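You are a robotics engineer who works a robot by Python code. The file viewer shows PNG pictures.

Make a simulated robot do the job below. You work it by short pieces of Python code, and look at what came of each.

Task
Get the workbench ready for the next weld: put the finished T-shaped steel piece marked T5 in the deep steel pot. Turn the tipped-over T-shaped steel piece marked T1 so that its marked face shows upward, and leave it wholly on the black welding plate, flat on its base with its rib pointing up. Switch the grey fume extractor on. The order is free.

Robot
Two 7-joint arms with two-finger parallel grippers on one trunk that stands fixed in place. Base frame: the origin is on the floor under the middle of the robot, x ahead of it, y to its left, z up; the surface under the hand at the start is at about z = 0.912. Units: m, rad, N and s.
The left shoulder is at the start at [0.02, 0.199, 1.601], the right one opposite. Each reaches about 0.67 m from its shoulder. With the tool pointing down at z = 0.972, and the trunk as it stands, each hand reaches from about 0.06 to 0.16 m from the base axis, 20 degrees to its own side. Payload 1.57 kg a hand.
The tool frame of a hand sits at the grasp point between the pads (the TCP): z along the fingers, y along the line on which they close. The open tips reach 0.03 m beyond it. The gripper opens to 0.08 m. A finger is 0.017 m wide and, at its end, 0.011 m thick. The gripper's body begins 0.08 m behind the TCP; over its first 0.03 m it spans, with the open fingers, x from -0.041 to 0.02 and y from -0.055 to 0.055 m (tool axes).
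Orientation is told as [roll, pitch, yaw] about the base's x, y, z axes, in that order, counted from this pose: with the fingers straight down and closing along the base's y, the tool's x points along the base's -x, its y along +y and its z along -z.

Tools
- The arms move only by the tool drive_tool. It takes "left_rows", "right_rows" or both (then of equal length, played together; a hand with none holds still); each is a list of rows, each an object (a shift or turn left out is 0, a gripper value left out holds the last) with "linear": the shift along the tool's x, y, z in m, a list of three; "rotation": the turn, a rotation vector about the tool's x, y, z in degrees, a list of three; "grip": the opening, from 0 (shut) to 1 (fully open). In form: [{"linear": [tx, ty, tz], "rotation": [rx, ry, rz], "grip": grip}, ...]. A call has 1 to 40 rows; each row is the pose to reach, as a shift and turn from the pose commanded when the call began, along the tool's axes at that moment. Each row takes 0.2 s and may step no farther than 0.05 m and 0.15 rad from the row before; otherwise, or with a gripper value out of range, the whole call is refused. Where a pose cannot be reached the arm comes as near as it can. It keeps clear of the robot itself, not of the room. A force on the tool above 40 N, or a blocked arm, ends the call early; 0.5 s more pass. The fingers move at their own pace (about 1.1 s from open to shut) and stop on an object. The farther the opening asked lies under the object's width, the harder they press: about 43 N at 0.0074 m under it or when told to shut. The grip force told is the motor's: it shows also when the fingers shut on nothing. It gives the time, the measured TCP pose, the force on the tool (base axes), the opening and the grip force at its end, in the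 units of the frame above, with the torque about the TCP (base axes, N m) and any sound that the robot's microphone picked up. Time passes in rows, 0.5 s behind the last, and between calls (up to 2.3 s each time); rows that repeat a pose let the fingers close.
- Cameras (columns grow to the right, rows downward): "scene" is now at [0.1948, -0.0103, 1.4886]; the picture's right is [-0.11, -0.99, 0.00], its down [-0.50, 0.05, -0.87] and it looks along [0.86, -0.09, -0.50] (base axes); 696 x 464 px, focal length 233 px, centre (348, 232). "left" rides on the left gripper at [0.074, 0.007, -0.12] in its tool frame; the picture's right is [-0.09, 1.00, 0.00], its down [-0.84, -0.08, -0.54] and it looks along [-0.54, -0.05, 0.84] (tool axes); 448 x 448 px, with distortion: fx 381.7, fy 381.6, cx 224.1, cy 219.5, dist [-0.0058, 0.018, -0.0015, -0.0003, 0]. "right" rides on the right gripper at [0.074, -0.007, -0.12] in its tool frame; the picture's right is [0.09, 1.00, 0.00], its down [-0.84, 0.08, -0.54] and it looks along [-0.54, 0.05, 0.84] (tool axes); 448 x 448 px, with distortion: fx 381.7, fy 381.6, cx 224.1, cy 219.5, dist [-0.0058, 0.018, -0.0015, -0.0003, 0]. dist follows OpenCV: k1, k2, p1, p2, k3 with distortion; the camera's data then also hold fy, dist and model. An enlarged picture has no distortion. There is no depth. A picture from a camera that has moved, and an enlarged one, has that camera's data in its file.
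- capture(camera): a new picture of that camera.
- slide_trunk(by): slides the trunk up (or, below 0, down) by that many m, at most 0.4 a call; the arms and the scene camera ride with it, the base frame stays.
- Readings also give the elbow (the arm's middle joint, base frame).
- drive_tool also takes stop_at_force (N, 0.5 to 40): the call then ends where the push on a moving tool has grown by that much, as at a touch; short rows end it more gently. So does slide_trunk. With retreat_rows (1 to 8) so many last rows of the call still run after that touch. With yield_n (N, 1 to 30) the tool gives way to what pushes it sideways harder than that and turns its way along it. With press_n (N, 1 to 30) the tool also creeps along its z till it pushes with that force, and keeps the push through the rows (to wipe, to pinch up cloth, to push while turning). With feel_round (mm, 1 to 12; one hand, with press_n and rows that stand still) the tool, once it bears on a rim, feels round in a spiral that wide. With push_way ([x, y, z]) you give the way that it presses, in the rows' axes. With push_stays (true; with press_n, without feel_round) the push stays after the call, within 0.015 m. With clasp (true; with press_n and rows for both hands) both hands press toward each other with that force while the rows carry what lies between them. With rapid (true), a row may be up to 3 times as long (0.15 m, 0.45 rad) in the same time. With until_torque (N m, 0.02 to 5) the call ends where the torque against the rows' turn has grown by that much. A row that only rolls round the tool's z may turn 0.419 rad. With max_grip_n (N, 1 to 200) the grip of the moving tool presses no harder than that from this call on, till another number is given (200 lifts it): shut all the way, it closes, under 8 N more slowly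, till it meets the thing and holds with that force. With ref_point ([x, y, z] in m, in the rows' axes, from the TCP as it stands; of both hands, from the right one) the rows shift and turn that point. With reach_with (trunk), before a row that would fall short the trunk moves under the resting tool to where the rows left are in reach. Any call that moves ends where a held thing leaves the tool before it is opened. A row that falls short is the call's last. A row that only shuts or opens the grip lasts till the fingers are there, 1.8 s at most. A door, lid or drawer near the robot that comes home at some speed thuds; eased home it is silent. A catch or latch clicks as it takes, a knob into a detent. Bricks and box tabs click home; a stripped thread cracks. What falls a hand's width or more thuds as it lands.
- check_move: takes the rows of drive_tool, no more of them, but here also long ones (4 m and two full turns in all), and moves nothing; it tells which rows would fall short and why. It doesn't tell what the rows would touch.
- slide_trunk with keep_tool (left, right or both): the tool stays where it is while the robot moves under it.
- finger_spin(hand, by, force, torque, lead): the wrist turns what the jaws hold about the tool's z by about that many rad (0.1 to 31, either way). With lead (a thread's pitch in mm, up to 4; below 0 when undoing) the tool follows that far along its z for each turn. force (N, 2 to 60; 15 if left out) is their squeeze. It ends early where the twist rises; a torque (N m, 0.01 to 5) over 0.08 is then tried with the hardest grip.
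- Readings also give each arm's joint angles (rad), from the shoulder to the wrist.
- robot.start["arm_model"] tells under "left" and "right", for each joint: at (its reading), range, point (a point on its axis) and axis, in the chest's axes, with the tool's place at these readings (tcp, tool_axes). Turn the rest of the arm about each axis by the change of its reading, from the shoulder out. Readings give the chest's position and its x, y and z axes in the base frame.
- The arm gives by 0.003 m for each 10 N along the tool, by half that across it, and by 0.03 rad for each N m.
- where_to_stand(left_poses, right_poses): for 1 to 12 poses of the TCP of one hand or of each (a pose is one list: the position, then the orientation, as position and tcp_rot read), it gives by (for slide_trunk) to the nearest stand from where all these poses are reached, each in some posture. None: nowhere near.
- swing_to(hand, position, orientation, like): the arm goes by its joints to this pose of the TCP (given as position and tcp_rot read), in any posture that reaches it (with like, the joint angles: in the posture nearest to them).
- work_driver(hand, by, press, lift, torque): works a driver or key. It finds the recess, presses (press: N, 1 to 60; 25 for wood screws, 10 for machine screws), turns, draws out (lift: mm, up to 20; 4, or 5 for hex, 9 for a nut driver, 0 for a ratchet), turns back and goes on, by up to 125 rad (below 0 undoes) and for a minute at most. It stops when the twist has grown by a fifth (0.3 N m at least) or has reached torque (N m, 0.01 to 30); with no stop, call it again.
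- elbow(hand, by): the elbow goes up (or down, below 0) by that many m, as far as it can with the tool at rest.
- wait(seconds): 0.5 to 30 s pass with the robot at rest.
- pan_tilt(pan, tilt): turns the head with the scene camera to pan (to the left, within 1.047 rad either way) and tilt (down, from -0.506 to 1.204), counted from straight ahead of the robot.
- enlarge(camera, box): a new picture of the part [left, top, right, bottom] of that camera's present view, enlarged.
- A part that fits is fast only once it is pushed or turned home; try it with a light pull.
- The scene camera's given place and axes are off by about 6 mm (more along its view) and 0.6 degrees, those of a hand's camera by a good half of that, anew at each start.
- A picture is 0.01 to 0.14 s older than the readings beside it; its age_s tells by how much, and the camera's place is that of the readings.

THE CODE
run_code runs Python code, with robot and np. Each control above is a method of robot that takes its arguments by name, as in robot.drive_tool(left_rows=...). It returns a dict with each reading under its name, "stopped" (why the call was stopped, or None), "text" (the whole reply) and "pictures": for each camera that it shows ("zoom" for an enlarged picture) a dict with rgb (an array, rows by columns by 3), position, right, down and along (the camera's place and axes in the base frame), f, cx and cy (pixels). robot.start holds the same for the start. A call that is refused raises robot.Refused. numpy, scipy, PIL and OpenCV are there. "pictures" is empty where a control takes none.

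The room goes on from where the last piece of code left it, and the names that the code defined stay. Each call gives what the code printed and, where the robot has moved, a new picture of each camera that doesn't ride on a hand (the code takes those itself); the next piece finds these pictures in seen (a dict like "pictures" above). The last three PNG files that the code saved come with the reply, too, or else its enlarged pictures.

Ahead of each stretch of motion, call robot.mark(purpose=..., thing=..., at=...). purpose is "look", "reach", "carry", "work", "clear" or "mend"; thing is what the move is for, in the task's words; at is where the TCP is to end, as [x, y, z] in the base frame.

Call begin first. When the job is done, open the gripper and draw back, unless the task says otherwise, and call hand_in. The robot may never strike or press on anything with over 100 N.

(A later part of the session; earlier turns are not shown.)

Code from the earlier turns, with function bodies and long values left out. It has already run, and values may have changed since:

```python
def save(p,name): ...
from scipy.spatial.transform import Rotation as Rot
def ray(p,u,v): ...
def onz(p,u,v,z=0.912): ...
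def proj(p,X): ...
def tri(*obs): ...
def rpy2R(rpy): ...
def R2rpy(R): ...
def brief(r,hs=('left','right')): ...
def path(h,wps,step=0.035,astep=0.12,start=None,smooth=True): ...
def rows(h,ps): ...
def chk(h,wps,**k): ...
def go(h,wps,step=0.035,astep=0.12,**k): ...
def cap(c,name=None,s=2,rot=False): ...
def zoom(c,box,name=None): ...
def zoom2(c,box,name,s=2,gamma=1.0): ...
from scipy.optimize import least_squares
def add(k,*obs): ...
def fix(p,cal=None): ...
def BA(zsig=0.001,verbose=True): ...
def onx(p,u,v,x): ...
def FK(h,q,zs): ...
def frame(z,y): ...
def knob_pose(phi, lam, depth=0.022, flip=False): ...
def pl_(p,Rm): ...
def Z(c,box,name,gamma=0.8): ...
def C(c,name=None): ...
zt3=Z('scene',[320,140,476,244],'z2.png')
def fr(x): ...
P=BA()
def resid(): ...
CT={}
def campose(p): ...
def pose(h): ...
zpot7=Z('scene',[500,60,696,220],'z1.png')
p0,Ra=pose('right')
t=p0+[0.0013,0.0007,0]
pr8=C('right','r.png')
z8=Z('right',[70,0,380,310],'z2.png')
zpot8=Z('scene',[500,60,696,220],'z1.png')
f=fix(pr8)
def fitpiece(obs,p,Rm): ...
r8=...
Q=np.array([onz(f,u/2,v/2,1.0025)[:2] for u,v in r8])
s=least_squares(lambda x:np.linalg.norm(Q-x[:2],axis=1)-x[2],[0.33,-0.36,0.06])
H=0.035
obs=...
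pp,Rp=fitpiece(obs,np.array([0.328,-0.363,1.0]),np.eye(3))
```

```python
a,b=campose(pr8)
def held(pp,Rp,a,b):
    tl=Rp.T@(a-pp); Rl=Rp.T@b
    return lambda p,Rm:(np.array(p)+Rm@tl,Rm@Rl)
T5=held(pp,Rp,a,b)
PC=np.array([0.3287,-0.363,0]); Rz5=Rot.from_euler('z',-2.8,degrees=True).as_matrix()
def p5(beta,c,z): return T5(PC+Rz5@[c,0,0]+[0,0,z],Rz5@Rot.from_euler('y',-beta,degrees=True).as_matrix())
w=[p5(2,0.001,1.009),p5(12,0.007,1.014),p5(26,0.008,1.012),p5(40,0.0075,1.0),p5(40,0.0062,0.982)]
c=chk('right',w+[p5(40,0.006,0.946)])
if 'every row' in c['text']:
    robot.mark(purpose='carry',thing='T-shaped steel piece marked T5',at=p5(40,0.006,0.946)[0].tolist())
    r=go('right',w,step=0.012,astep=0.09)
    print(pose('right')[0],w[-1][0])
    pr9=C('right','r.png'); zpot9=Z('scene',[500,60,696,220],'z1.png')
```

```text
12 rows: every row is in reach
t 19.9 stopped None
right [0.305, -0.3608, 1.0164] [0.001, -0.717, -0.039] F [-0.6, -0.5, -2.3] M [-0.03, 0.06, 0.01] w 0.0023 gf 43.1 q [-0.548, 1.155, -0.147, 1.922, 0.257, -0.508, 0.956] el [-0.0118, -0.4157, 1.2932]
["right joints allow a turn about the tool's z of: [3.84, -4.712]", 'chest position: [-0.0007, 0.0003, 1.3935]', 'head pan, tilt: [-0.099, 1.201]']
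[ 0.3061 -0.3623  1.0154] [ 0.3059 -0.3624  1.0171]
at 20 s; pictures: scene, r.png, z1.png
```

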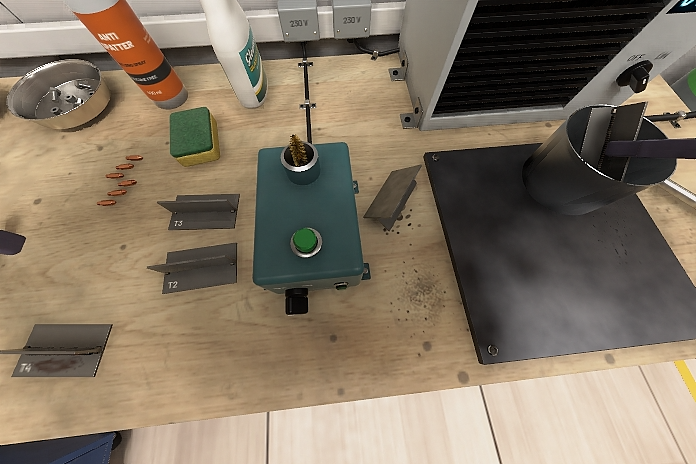

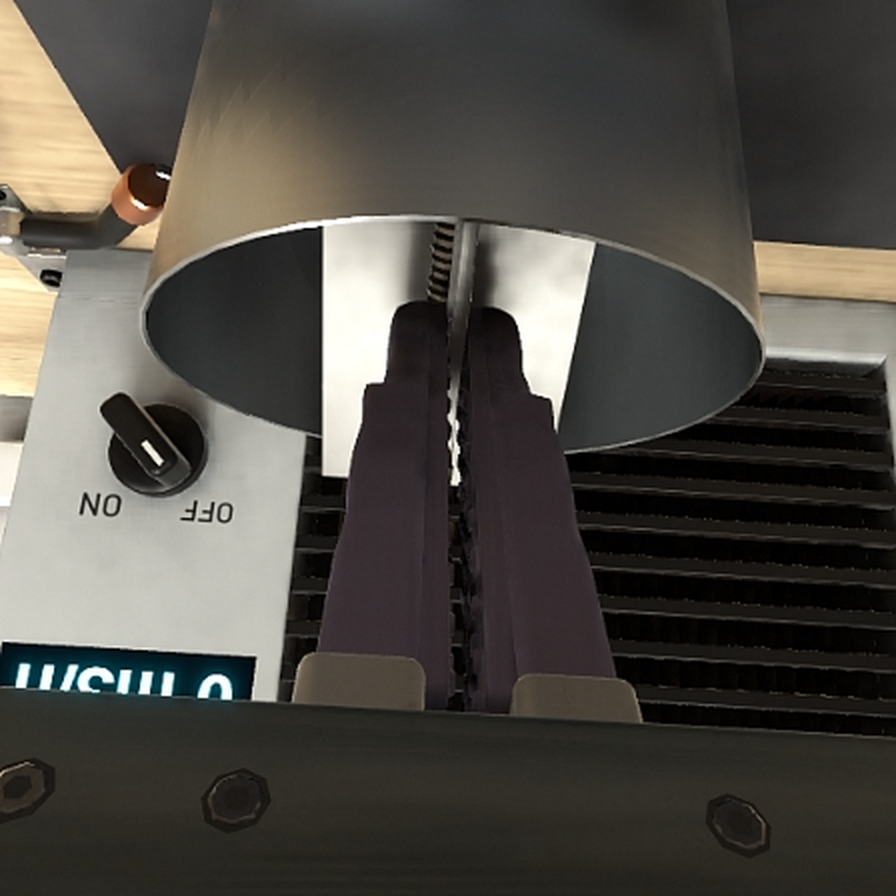

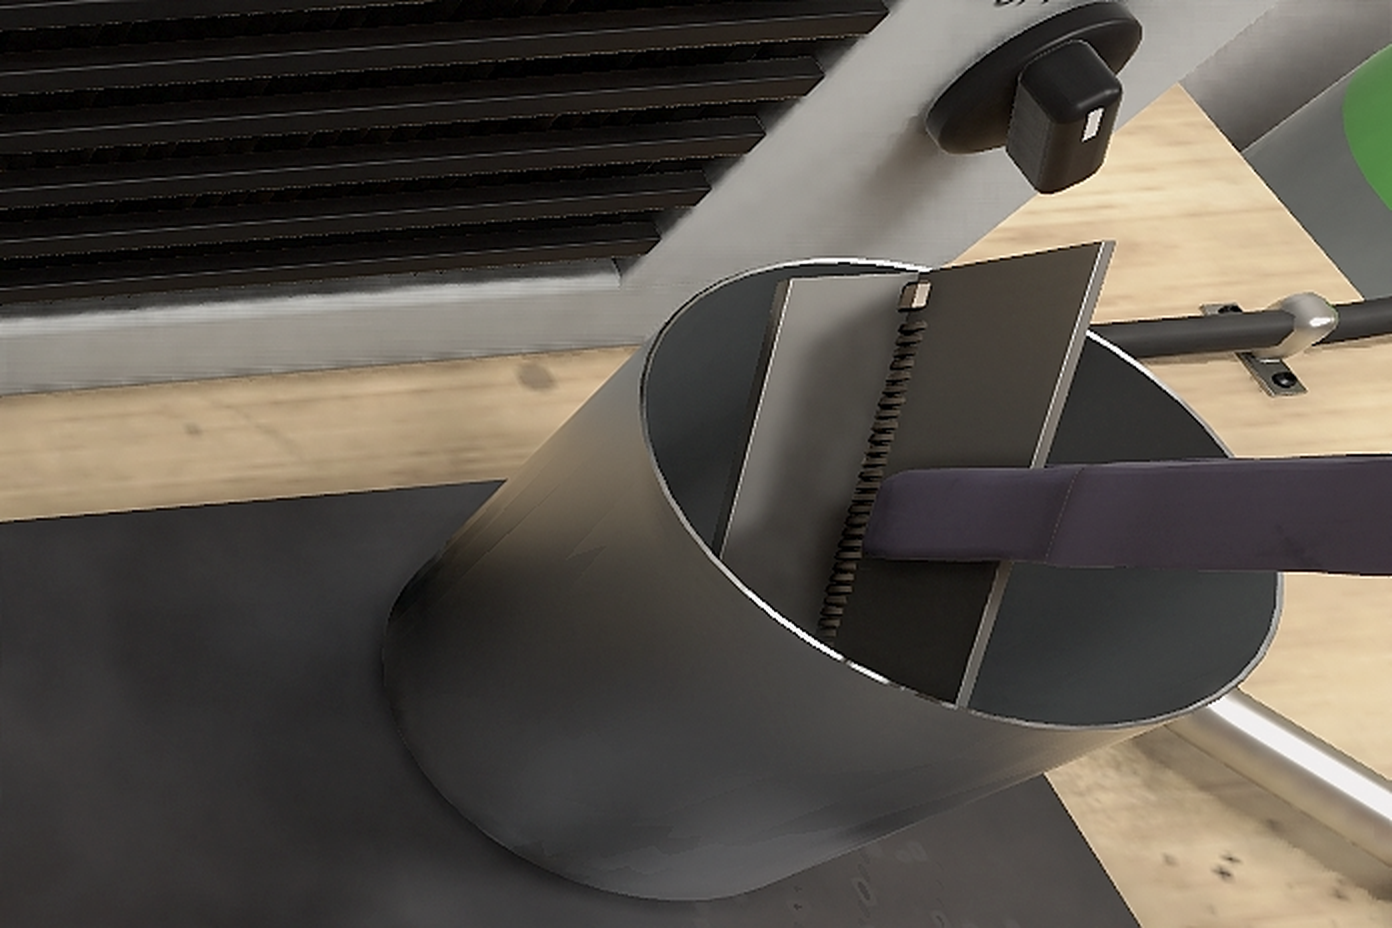

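```python
zk9=Z('right',[25,175,135,285],'z2.png',0.6)
w=[p5(40,0.006,0.966),p5(34,0.005,0.948),p5(26,0.0032,0.940),p5(18,0.0012,0.932),p5(14,0.0005,0.924)]
r=go('right',w,step=0.02,astep=0.07,stop_at_force=5)
a,b=pose('right'); print(a,[x[0] for x in w])
pr10=C('right','r.png'); zpot10=Z('scene',[500,60,696,220],'z1.png')
```

```text
t 22.8 stopped stopped in row 8 (right hand): the force on the tool changed by as much as was asked; the commanded pose now lies on the row's line, as far along as the tool got
right [0.3173, -0.3617, 0.9776] [-0.002, -0.323, -0.045] F [-0.2, 0.2, -2.3] M [-0.02, 0.05, 0.02] w 0.0023 gf 42.8 q [0.11, 1.087, -0.593, 1.628, 0.866, -0.892, 0.464] el [0.0524, -0.4043, 1.2703]
["right joints allow a turn about the tool's z of: [5.061, -3.665]", 'chest position: [-0.0007, 0.0003, 1.3934]', 'head pan, tilt: [-0.099, 1.201]', "stopped in row 8 (right hand): the force on the tool changed by as much as was asked; the commanded pose now lies on the row's line, as far along as the tool got"]
[ 0.3184 -0.3626  0.9763] [array([ 0.3057, -0.3624,  1.0011]), array([ 0.3085, -0.3626,  0.986 ]), array([ 0.3123, -0.3627,  0.9811]), array([ 0.3162, -0.3629,  0.9754]), array([ 0.3185, -0.363 ,  0.9683])]
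at 23 s; pictures: scene, z2.png, r.png, z1.png
```

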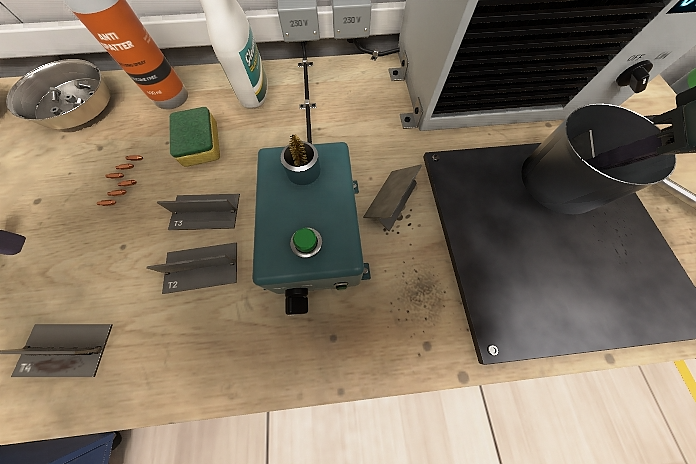

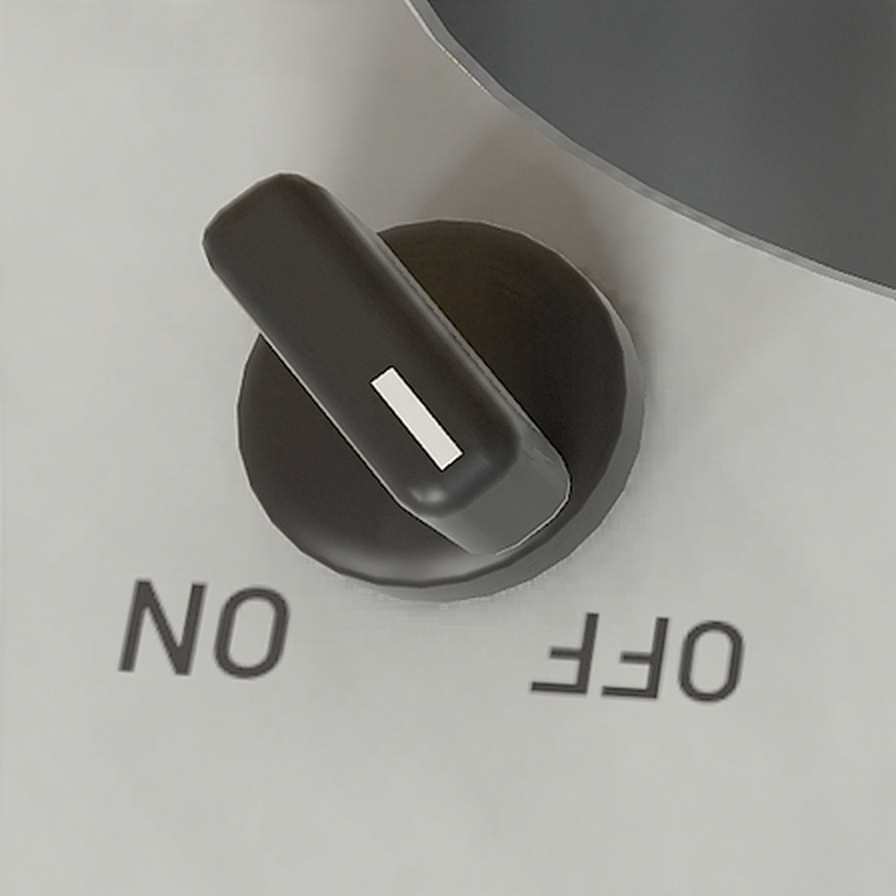

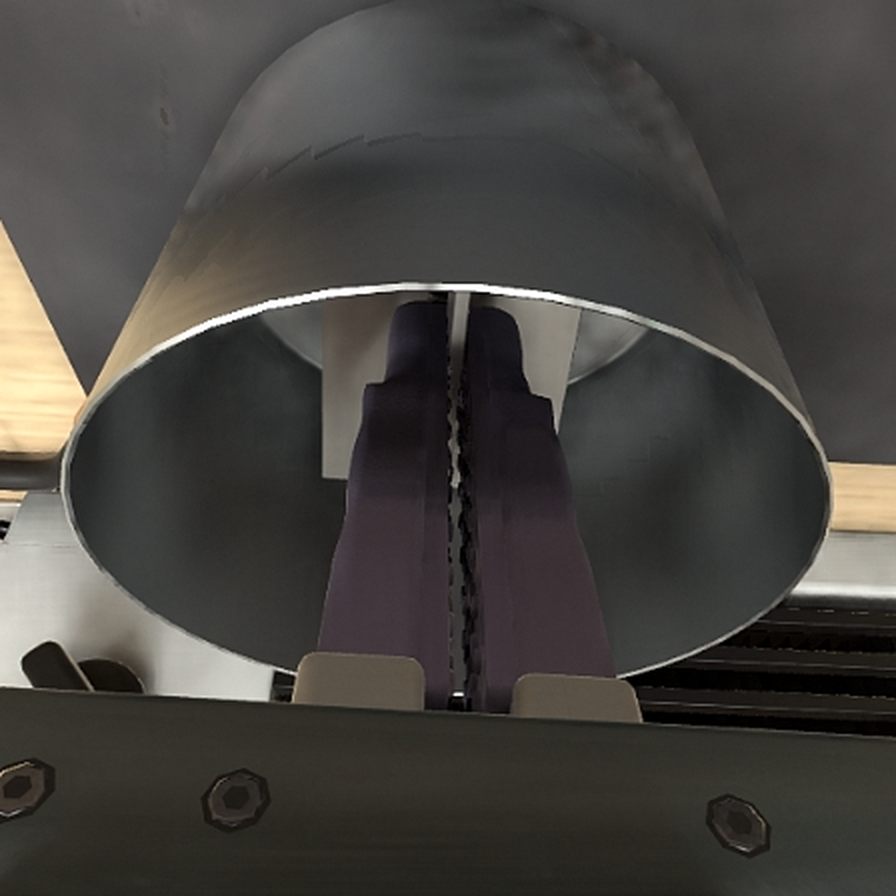

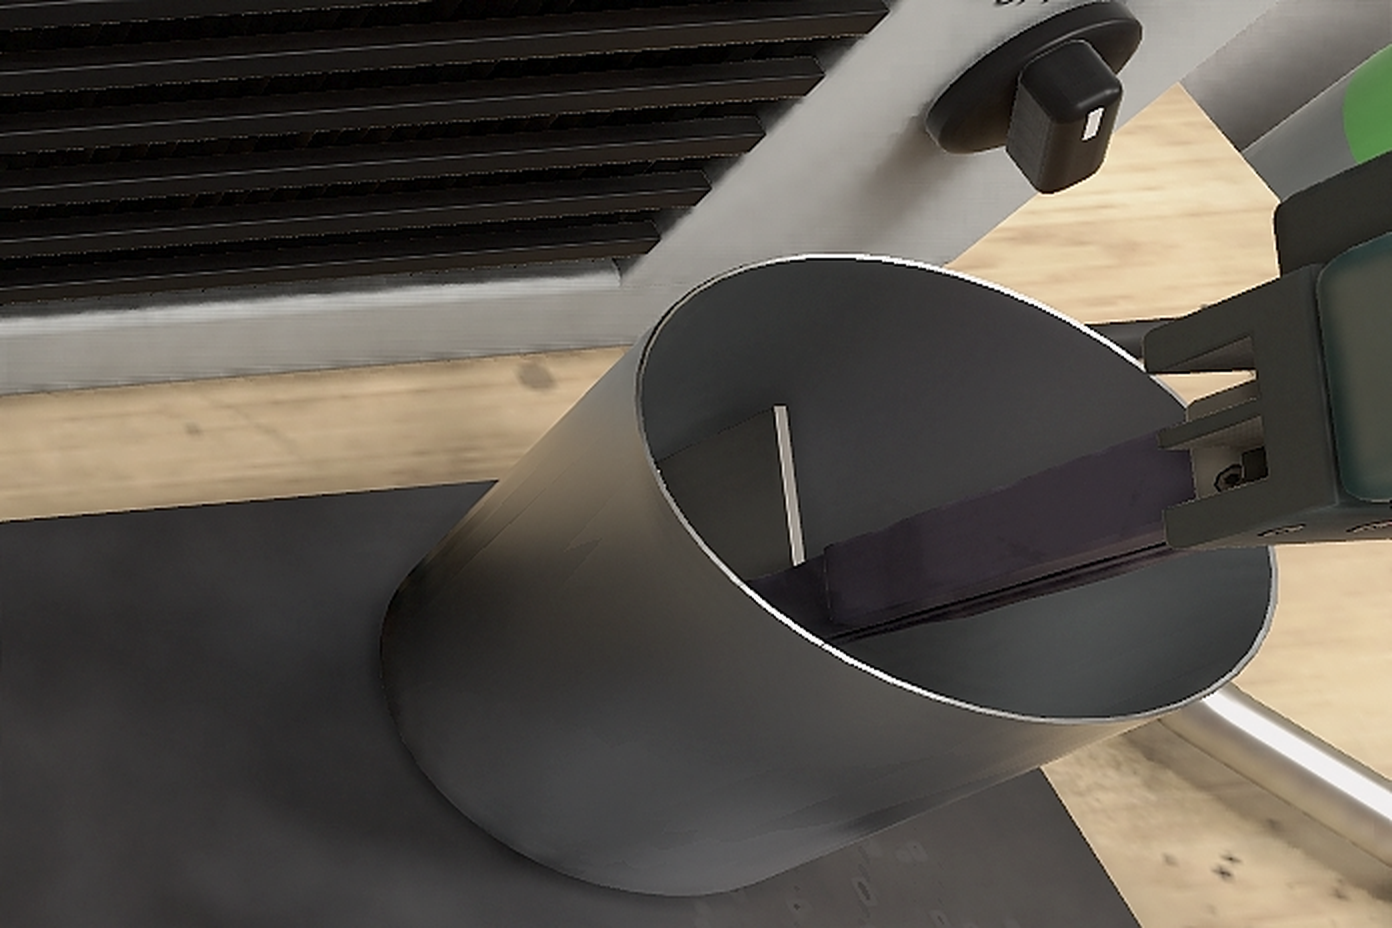

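```python
a,b=pose('right')
robot.mark(purpose='clear',thing='T-shaped steel piece marked T5',at=[0.308,-0.361,1.062])
r=go('right',[(a,b,0.25),(a-0.03*b[:,2],b,0.25,0.015),([0.308,-0.361,1.062],rpy2R([0.05,-0.25,-0.1]),0.35,0.03)])
pr11=C('right','r.png')
O1=np.mean([P[k] for k in 'ABCD'],0); L1=P['B']+P['C']-P['A']-P['D']; L1[2]=0; L1/=np.linalg.norm(L1)
u1=P['D']+P['C']-P['A']-P['B']; u1-=L1*(u1@L1); u1/=np.linalg.norm(u1); r1=-np.cross(u1,L1); print(O1,L1,u1,r1)
def place(theta,x0=0.22,y0=-0.255,dz=0.0,sg=-1,psi=0):
    th=np.radians(theta); Rz=Rot.from_euler('z',psi,degrees=True).as_matrix()
    zt=Rz@[np.cos(th),0,-np.sin(th)]; rr_=Rz@[np.sin(th),0,np.cos(th)]
    return np.array([x0,y0,0.912+dz])-0.074*zt+0.0015*rr_, frame(zt,sg*rr_)
for sg in (-1,1):
    Rg=frame(-u1,sg*r1); g1=O1+0.044*u1+0.0015*r1
    print(sg,g1,R2rpy(Rg))
    ps=[(g1+0.05*u1,Rg,None),(g1,Rg,None),(g1+[0,-0.01,0.06],Rg,None),(*place(35,dz=0.05,sg=sg),None),(*place(21,sg=sg),None)]
    print(robot.check_move(right_rows=rows('right',ps))['text'])
```

```text
t 25.1 stopped None
right [0.3066, -0.3613, 1.064] [0.045, -0.251, -0.101] F [-0.5, 0.1, 0.7] M [0.03, 0.02, 0.0] w 0.028 gf 0.1 q [0.119, 1.347, -0.469, 1.883, 1.148, -1.079, 0.548] el [0.0496, -0.4293, 1.3291]
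["right joints allow a turn about the tool's z of: [4.712, -3.491]", 'chest position: [-0.0006, 0.0002, 1.3935]', 'head pan, tilt: [-0.099, 1.201]']
[ 0.3337 -0.0875  0.9239] [ 0.8031 -0.5958  0.    ] [-0.395  -0.5325  0.7486] [-0.4461 -0.6012 -0.663 ]
-1 [ 0.3156 -0.1118  0.9559] [ 0.7248  0.     -0.6383]
every row is in reach
1 [ 0.3156 -0.1118  0.9559] [-0.7248 -0.      2.5033]
every row is in reach
at 25 s; pictures: scene, r.png
```

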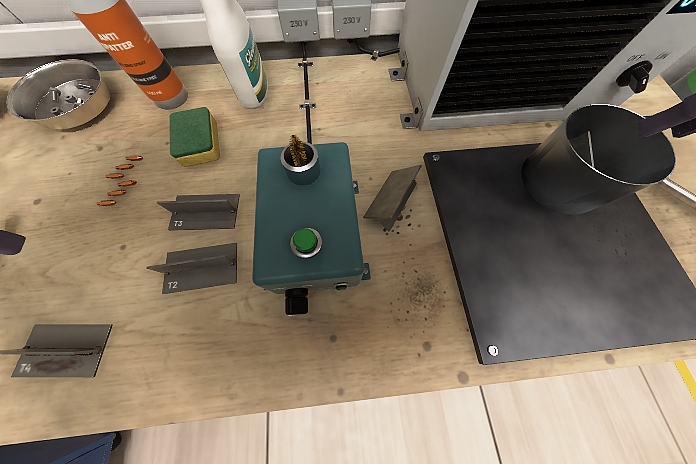

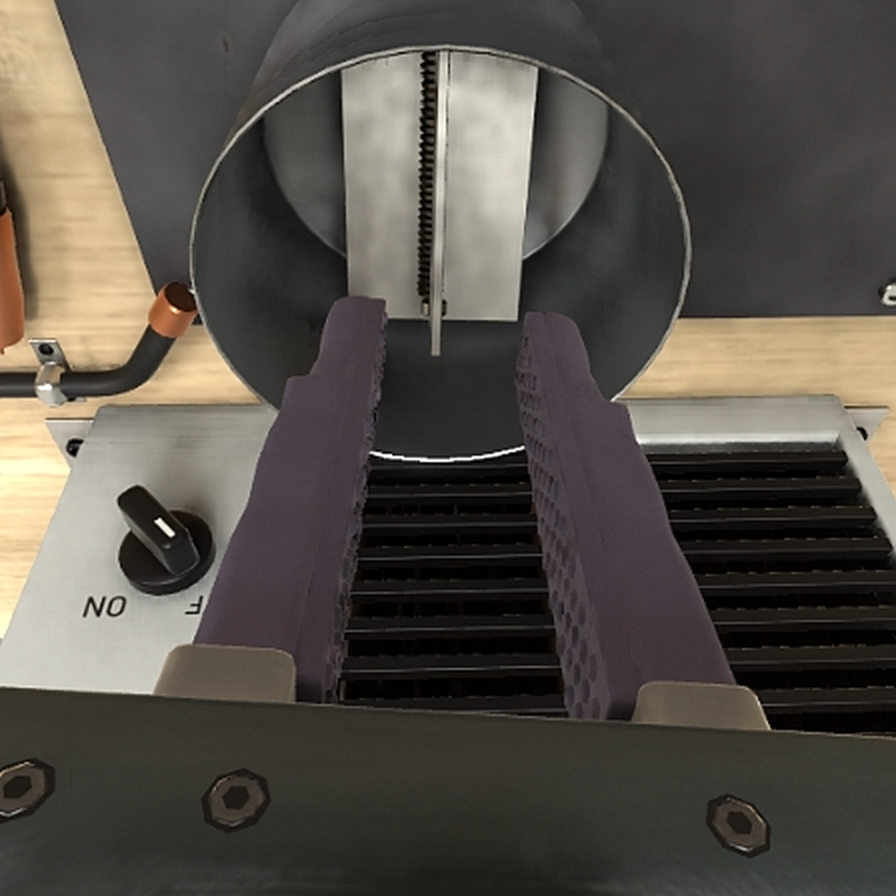

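```python
Rg=frame(-u1,-r1); g1=O1+0.044*u1+0.0015*r1
def slerp(A,B,t): return Rot.from_rotvec(Rot.from_matrix(B@A.T).as_rotvec()*t).as_matrix()@A
a,b=pose('right')
w=[([0.298,-0.26,1.062],slerp(b,Rg,0.45),0.33),([0.287,-0.17,1.025],slerp(b,Rg,0.9)),(g1+0.045*u1,Rg,None,0.025)]
c=chk('right',w+[(g1,Rg)])
if 'every row' in c['text']:
    robot.mark(purpose='reach',thing='tipped-over T-shaped steel piece marked T1',at=g1.tolist())
    r=go('right',w)
    pr12=C('right','r.png'); a,b=campose(pr12); print(a,g1+0.045*u1,R2rpy(b))
    zt12=Z('scene',[340,100,696,337],'z1.png')
```

```text
13 rows: every row is in reach
t 27.7 stopped None
right [0.2979, -0.1355, 0.9876] [0.728, -0.004, -0.641] F [0.7, -0.1, -0.2] M [0.02, -0.01, 0.0] w 0.0253 gf 0.1 q [-0.051, 0.78, -0.571, 1.857, 0.932, -0.688, 1.082] el [0.0345, -0.3565, 1.2096]
["right joints allow a turn about the tool's z of: [2.618, -6.283]", 'chest position: [-0.0006, 0.0003, 1.3935]', 'head pan, tilt: [-0.099, 1.201]']
[ 0.2991 -0.1355  0.9866] [ 0.2978 -0.1357  0.9896] [ 0.7293 -0.0064 -0.6435]
at 28 s; pictures: scene, r.png, z1.png
```

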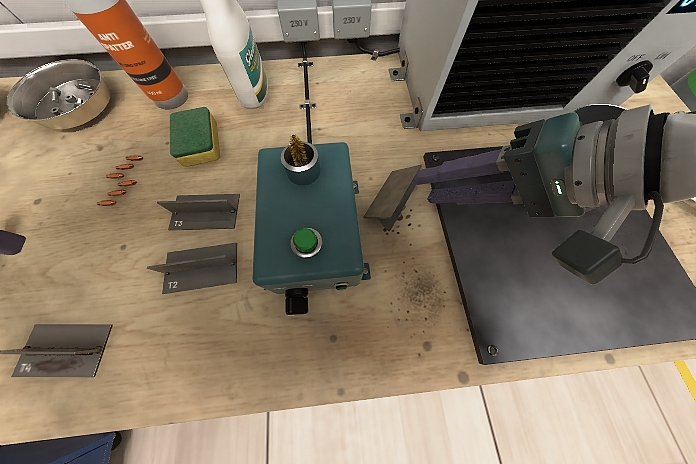

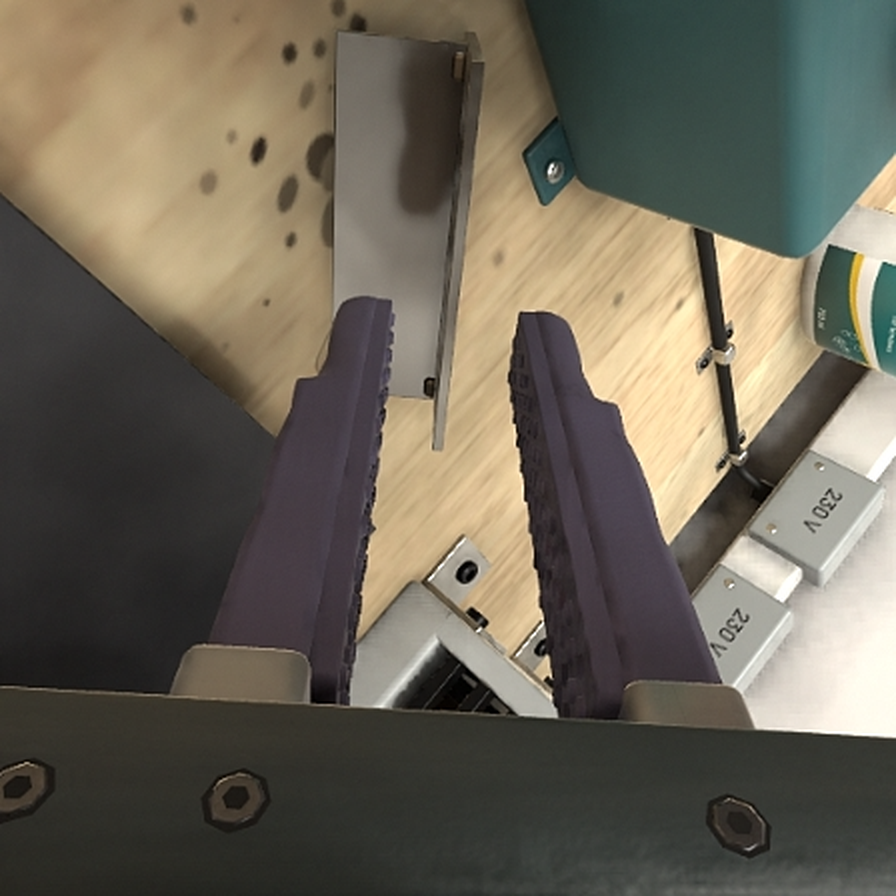

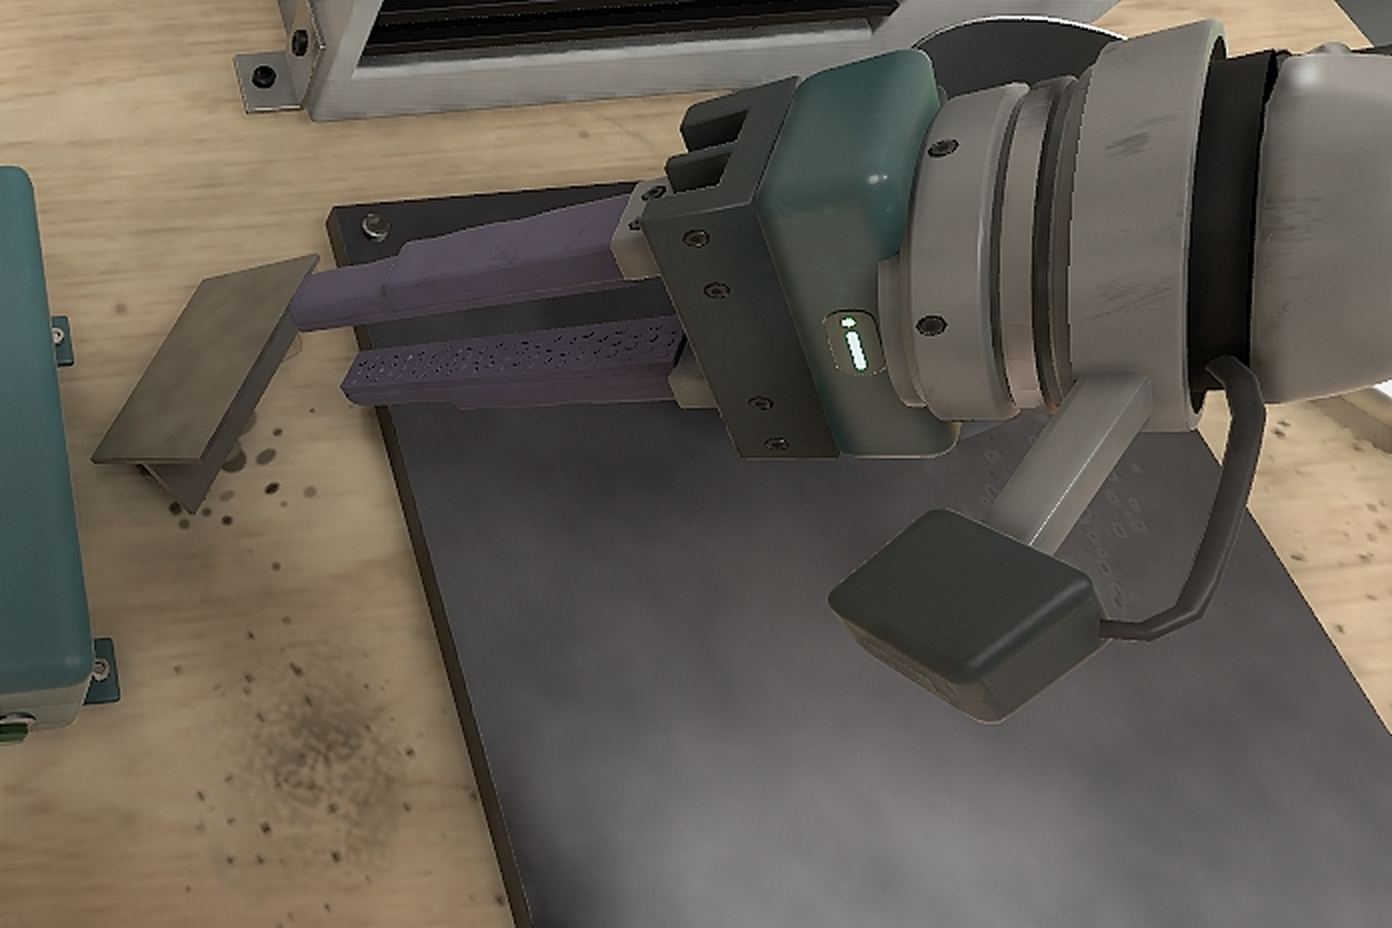

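```python
print(proj(fix(pr12),[P[k] for k in 'DCE'])*2)
Rp1=np.stack([L1,u1,np.cross(L1,u1)],1); print('r sign',Rp1[:,2]@r1)
obs=[(pr12,(-.05,.03,0),(484,63)),(pr12,(.05,.03,0),(444,450)),(pr12,(-.05,.0015,H),(337,31)),
(zt3,(-.05,-.03,0),(384,690)),(zt3,(.05,-.03,0),(639,281)),(zt3,(.05,.03,0),(901,220)),(zt3,(-.05,.03,0),(632,689))]
O1b,Rp1b=fitpiece(obs,O1,Rp1); print(O1b,Rp1b.T)
# sideways place of the flange's edge as the hand camera alone sees it
o,d=ray(fix(pr12),460/2,255/2); tt=((O1+0.03*u1-o)@u1)/(d@u1); X=o+tt*d; print('edge r',(X-O1)@r1)
dr=float(np.clip((X-O1)@r1,-0.002,0.005))
g1=O1+0.044*u1+dr*r1
r=go('right',[(g1+0.01*u1,Rg,0.25,0.02),(g1,Rg,0.22),(g1,Rg,0.0)])
pr13=C('right','r.png'); a,b=campose(pr13); print(a,g1,R2rpy(b))
zt13=Z('scene',[330,120,540,260],'z1.png')
```

```text
[[483.1571  71.4049]
 [443.201  456.5684]
 [337.487   39.808 ]]
r sign 1.0
fit 5.072168700987283
[ 0.3326 -0.0868  0.9248] [[ 0.8033 -0.5956 -0.0012]
 [-0.3981 -0.5384  0.7427]
 [-0.443  -0.5962 -0.6696]]
edge r 0.0010167799426867394
t 29.1 stopped None
right [0.3151, -0.1108, 0.958] [0.722, 0.005, -0.635] F [0.0, -0.5, 0.1] M [-0.05, 0.02, -0.03] w 0.0027 gf 43.4 q [0.052, 0.63, -0.648, 1.658, 0.918, -0.67, 1.007] el [0.0519, -0.3272, 1.1917]
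["right joints allow a turn about the tool's z of: [2.793, -6.283]", 'chest position: [-0.0006, 0.0002, 1.3935]', 'head pan, tilt: [-0.099, 1.201]']
[ 0.3155 -0.1115  0.9581] [ 0.3158 -0.1115  0.9562] [ 0.7226  0.0032 -0.6394]
at 29 s; pictures: scene, r.png, z1.png
```

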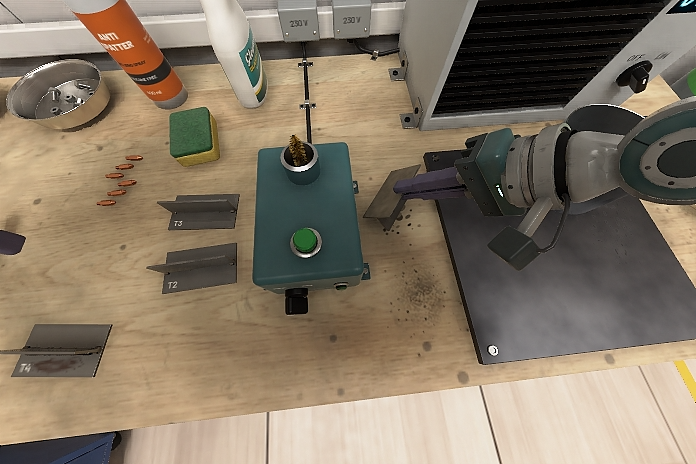

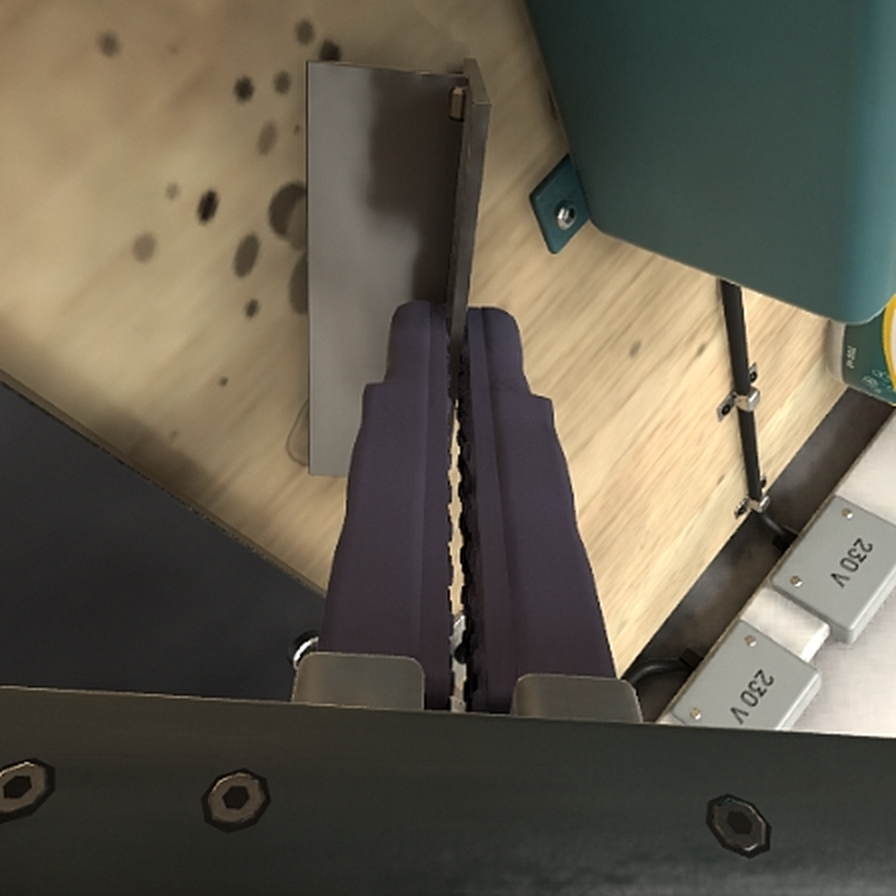

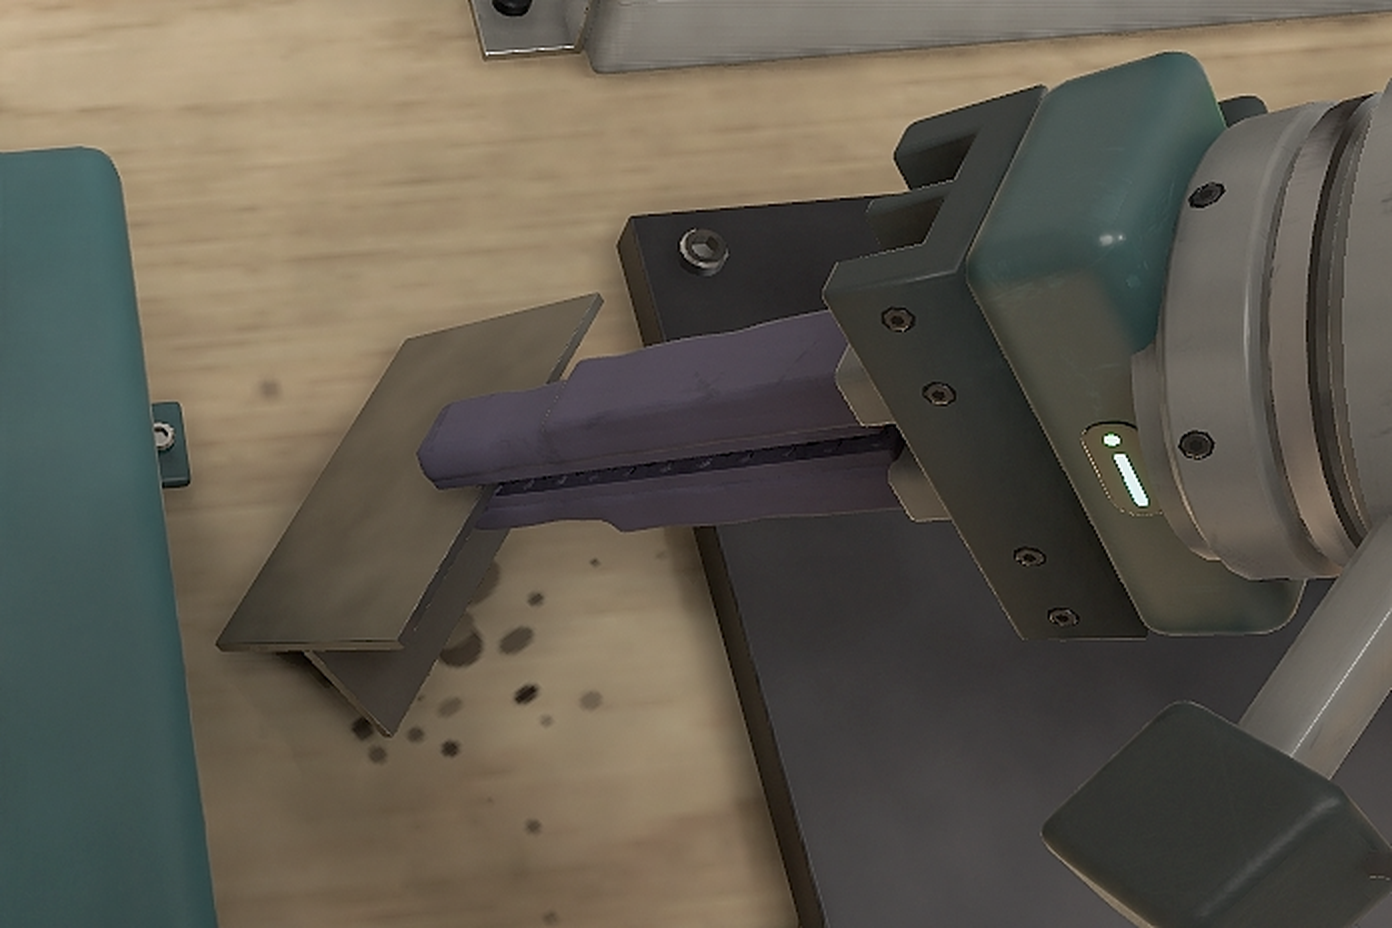

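```python
def boxpts(x,y,z,n=7):
    g=np.stack(np.meshgrid(np.linspace(*x,n),np.linspace(*y,n*2),np.linspace(*z,n)),-1).reshape(-1,3); return g
Ac=CT['right'][1]
GP={'body':boxpts((-.041,.02),(-.055,.055),(-.122,-.08)),
    'cam':np.array([0.074,-0.007,-0.12])+boxpts((-.023,.023),(-.023,.023),(-.028,.004))@Ac.T,
    'wrist':np.array([[0.045*np.cos(t),0.045*np.sin(t),z] for t in np.linspace(0,6.28,24) for z in np.linspace(-.25,-.12,10)])}
def dbox(X,lo,hi):
    d=np.maximum(np.array(lo)-X,X-np.array(hi)); return np.linalg.norm(np.maximum(d,0),axis=1)+np.minimum(d.max(1),0)
def dpot(X):
    d=np.stack([np.linalg.norm(X[:,:2]-[0.3297,-0.362],axis=1)-0.0645,X[:,2]-1.003],1); return np.linalg.norm(np.maximum(d,0),axis=1)+np.minimum(d.max(1),0)
OB={'pot':dpot,'box':lambda X:dbox(X,[0.17,-0.03,0.9],[0.39,0.1,1.02]),'ext':lambda X:dbox(X,[0.463,-0.527,0.9],[0.7,-0.168,1.21]),
    'plate':lambda X:dbox(X,[0.092,-0.475,0.8],[0.41,-0.16,0.912]),'table':lambda X:dbox(X,[0.066,-0.75,0.8],[0.7,0.8,0.9]),'torch':lambda X:dbox(X,[0.07,-0.7,0.8],[0.43,-0.50,0.945])}
def clear(p,Rm,extra=None):
    out=[]
    for k,g in {**GP,**(extra or {})}.items():
        X=p+g@Rm.T
        for o,fn in OB.items(): out.append((round(float(fn(X).min()),4),k,o))
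    return sorted(out)[:3]
a,b=campose(pr13)
T1=held((O1+O1b)/2,Rp1,a,b); print('tcp in piece',Rp1.T@(a-(O1+O1b)/2))
pcs=np.concatenate([boxpts((-.05,.05),(-.03,.03),(0,.003),4),boxpts((-.05,.05),(-.0015,.0015),(0,H),4)])
PX={'piece':((O1+O1b)/2+pcs@Rp1.T-a)@b}
X0,Y0=0.215,-0.255
def pplace(theta,dz):
    th=np.radians(theta); u=np.array([-np.cos(th),0,np.sin(th)]); rr_=np.array([np.sin(th),0,np.cos(th)])
    return np.array([X0,Y0,0.912+dz])+0.03*u, np.stack([np.cross(u,rr_),u,rr_],1)
pe,Re=pplace(23,0.02)
ctrl=np.array([(O1+O1b)/2+[-0.002,-0.004,0.022],[0.325,-0.12,1.02],[0.2,-0.24,1.02],pe])
def bez(c,t): return (1-t)**3*c[0]+3*t*(1-t)**2*c[1]+3*t*t*(1-t)*c[2]+t**3*c[3]
N=24
w=[T1(ctrl[0],Rp1)]
for i in range(1,N+1):
    t=i/N; s_=0.6*t+0.4*(3*t*t-2*t**3); w.append(T1(bez(ctrl,t),slerp(Rp1,Re,s_)))
for p,Rm in w[::2]: print(p,p-0.21*Rm[:,2],clear(p,Rm,PX))
print(clear(*T1(*pplace(21,0))))
c=chk('right',w+[T1(*pplace(21,-0.003))],step=0.045,astep=0.14)
```

```text
tcp in piece [0.0003 0.0452 0.0002]
[ 0.3135 -0.1155  0.9801] [ 0.231  -0.2272  1.1376] [(0.0154, 'piece', 'box'), (0.0212, 'piece', 'plate'), (0.0219, 'piece', 'table')]
[ 0.3095 -0.122   0.9985] [ 0.2265 -0.2222  1.1634] [(0.0297, 'piece', 'box'), (0.0324, 'piece', 'table'), (0.0356, 'piece', 'plate')]
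[ 0.301  -0.1309  1.0139] [ 0.2154 -0.2158  1.1858] [(0.0391, 'piece', 'table'), (0.0493, 'piece', 'plate'), (0.0496, 'piece', 'box')]
[ 0.2885 -0.1415  1.0258] [ 0.1975 -0.2084  1.2029] [(0.0431, 'piece', 'table'), (0.0447, 'piece', 'plate'), (0.0744, 'piece', 'box')]
[ 0.2727 -0.1536  1.0338] [ 0.173  -0.2008  1.2125] [(0.0412, 'piece', 'plate'), (0.0455, 'piece', 'table'), (0.103, 'piece', 'box')]
[ 0.2546 -0.1667  1.0378] [ 0.143  -0.1947  1.2135] [(0.0353, 'piece', 'plate'), (0.0473, 'piece', 'table'), (0.1081, 'piece', 'pot')]
[ 0.2349 -0.1808  1.0375] [ 0.1091 -0.1918  1.2053] [(0.0366, 'piece', 'plate'), (0.0486, 'piece', 'table'), (0.0958, 'piece', 'pot')]
[ 0.2149 -0.1954  1.0332] [ 0.0738 -0.1935  1.1887] [(0.0379, 'piece', 'plate'), (0.0499, 'piece', 'table'), (0.083, 'piece', 'pot')]
[ 0.1956 -0.2102  1.0251] [ 0.0395 -0.2005  1.1652] [(0.0389, 'piece', 'plate'), (0.0509, 'piece', 'table'), (0.0744, 'piece', 'pot')]
[ 0.1781 -0.2244  1.0135] [ 0.0086 -0.212   1.1369] [(0.0388, 'piece', 'plate'), (0.0508, 'piece', 'table'), (0.0709, 'piece', 'pot')]
[ 0.1634 -0.2372  0.9989] [-0.0169 -0.2266  1.106 ] [(0.0363, 'piece', 'plate'), (0.0483, 'piece', 'table'), (0.0675, 'piece', 'pot')]
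[ 0.1524 -0.2477  0.9815] [-0.0358 -0.2416  1.0744] [(0.0303, 'piece', 'plate'), (0.0423, 'piece', 'table'), (0.0644, 'piece', 'pot')]
[ 0.1459 -0.2547  0.9615] [-0.0476 -0.2543  1.0432] [(0.02, 'piece', 'plate'), (0.032, 'piece', 'table'), (0.0446, 'body', 'table')]
[(0.0224, 'body', 'table'), (0.0402, 'body', 'plate'), (0.0634, 'wrist', 'table')]
26 rows: every row is in reach
at 29 s; pictures: scene
```

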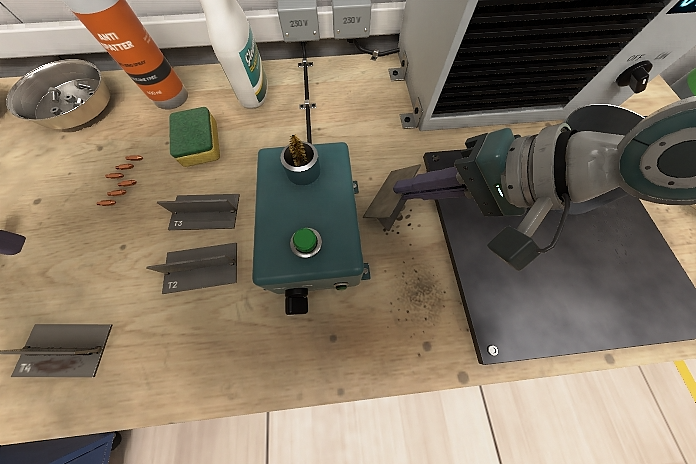

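```python
ctrl=np.array([(O1+O1b)/2+[-0.002,-0.004,0.022],[0.335,-0.12,1.02],[0.245,-0.235,1.005],pe])
N=23
w=[T1(ctrl[0],Rp1)]
for i in range(1,N+1):
    t=i/N; s_=0.6*t+0.4*(3*t*t-2*t**3); w.append(T1(bez(ctrl,t),slerp(Rp1,Re,s_)))
print(min(clear(p,Rm,PX)[0] for p,Rm in w[2:]),min(np.linalg.norm(p-0.21*Rm[:,2]-[0.02,-0.199,1.3935]) for p,Rm in w))
c=chk('right',w,step=0.045,astep=0.145)
if 'every row' in c['text']:
    robot.mark(purpose='carry',thing='tipped-over T-shaped steel piece marked T1',at=T1(*pplace(21,0))[0].tolist())
    r=go('right',w,step=0.045,astep=0.145)
    pr14=C('right','r.png'); a,b=campose(pr14); print(a,w[-1][0])
    zt14=Z('scene',[440,200,650,340],'z1.png')
```

```text
(0.02, 'piece', 'plate') 0.22213755703605473
24 rows: every row is in reach
t 34.4 stopped None
right [0.1441, -0.2554, 0.9622] [-1.164, -0.005, 1.57] F [-0.2, 0.6, -1.9] M [0.0, 0.11, -0.01] w 0.002 gf 42.9 q [-0.387, 0.902, -1.292, 1.597, -1.552, -1.279, 0.878] el [-0.0379, -0.3715, 1.2337]
["right joints allow a turn about the tool's z of: [2.094, -3.84]", 'chest position: [-0.0006, 0.0002, 1.3937]', 'head pan, tilt: [-0.099, 1.201]']
[ 0.1468 -0.2557  0.963 ] [ 0.1459 -0.2547  0.9615]
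at 34 s; pictures: scene, r.png, z1.png
```

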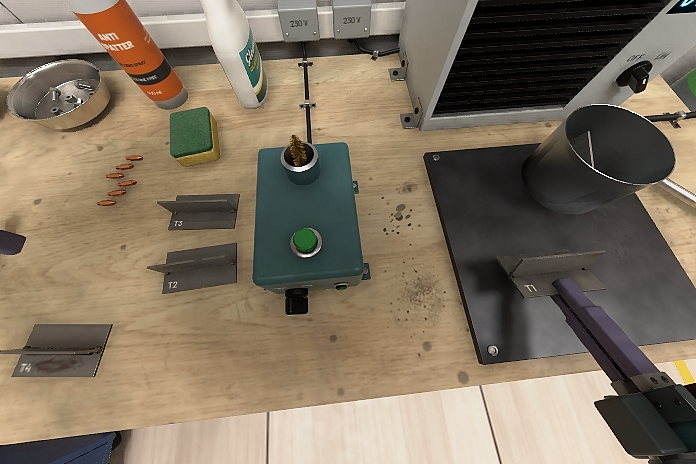

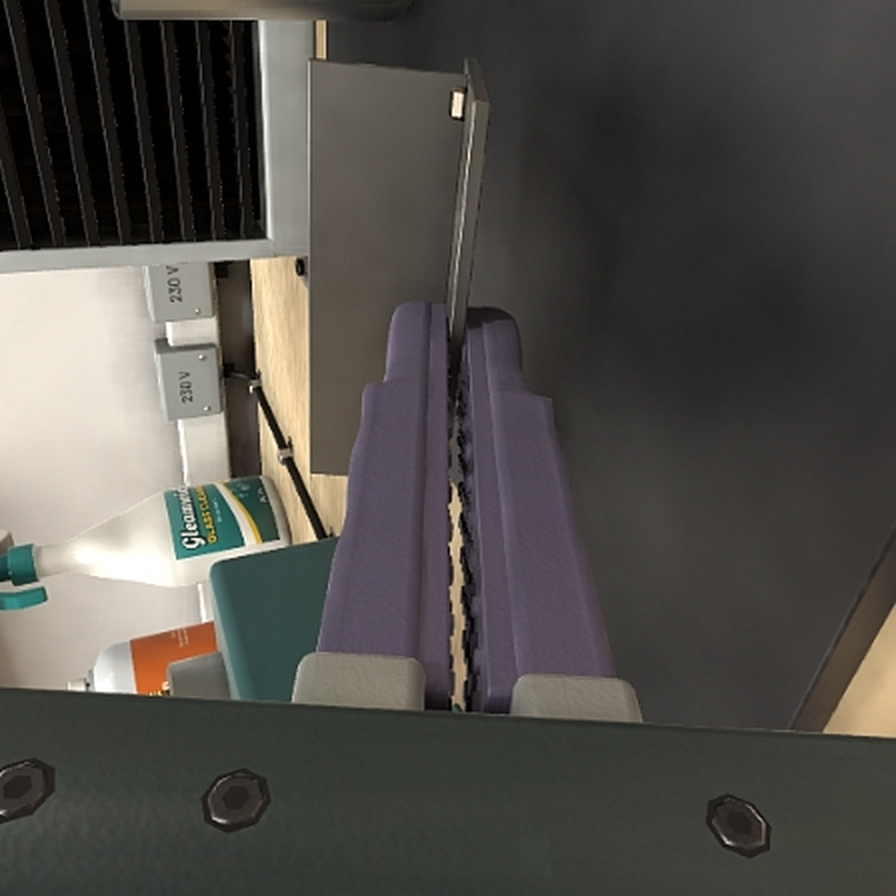

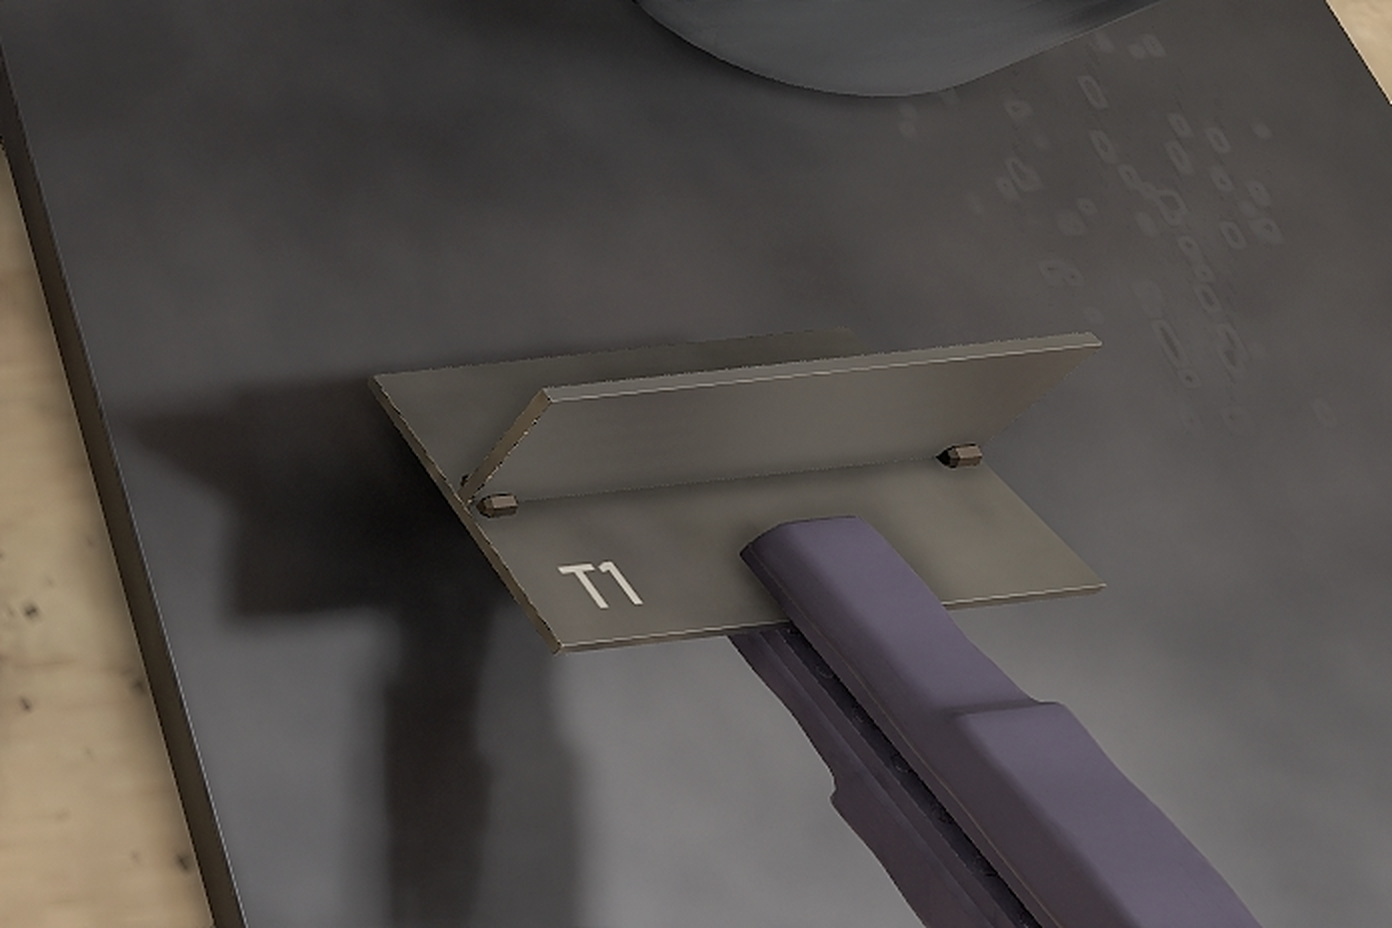

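```python
w=[T1(*pplace(20,0.007)),T1(*pplace(20,0.003))+(None,0.004),T1(*pplace(20,-0.004))+(None,0.002)]
print(clear(*w[-1][:2]))
r=go('right',w,stop_at_force=3)
pr15=C('right','r.png'); a,b=campose(pr15); print(a,T1(*pplace(20,0))[0],b[:,2])
```

```text
[(0.0181, 'body', 'table'), (0.0381, 'body', 'plate'), (0.0593, 'wrist', 'table')]
t 36.6 stopped stopped in row 6 (right hand): the force on the tool changed by as much as was asked; the commanded pose now lies on the row's line, as far along as the tool got
right [0.1429, -0.2533, 0.9382] [-1.235, 0.003, 1.57] F [-0.1, 0.1, -0.4] M [0.03, -0.03, -0.01] w 0.002 gf 43.3 q [-0.349, 0.752, -1.304, 1.314, -1.646, -1.326, 1.019] el [-0.0378, -0.3433, 1.2083]
["right joints allow a turn about the tool's z of: [1.92, -4.014]", 'chest position: [-0.0006, 0.0002, 1.3936]', 'head pan, tilt: [-0.099, 1.201]', "stopped in row 6 (right hand): the force on the tool changed by as much as was asked; the commanded pose now lies on the row's line, as far along as the tool got"]
[ 0.1431 -0.2548  0.9377] [ 0.1444 -0.2547  0.9379] [ 0.9439 -0.0022 -0.3304]
at 37 s; pictures: scene, r.png
```

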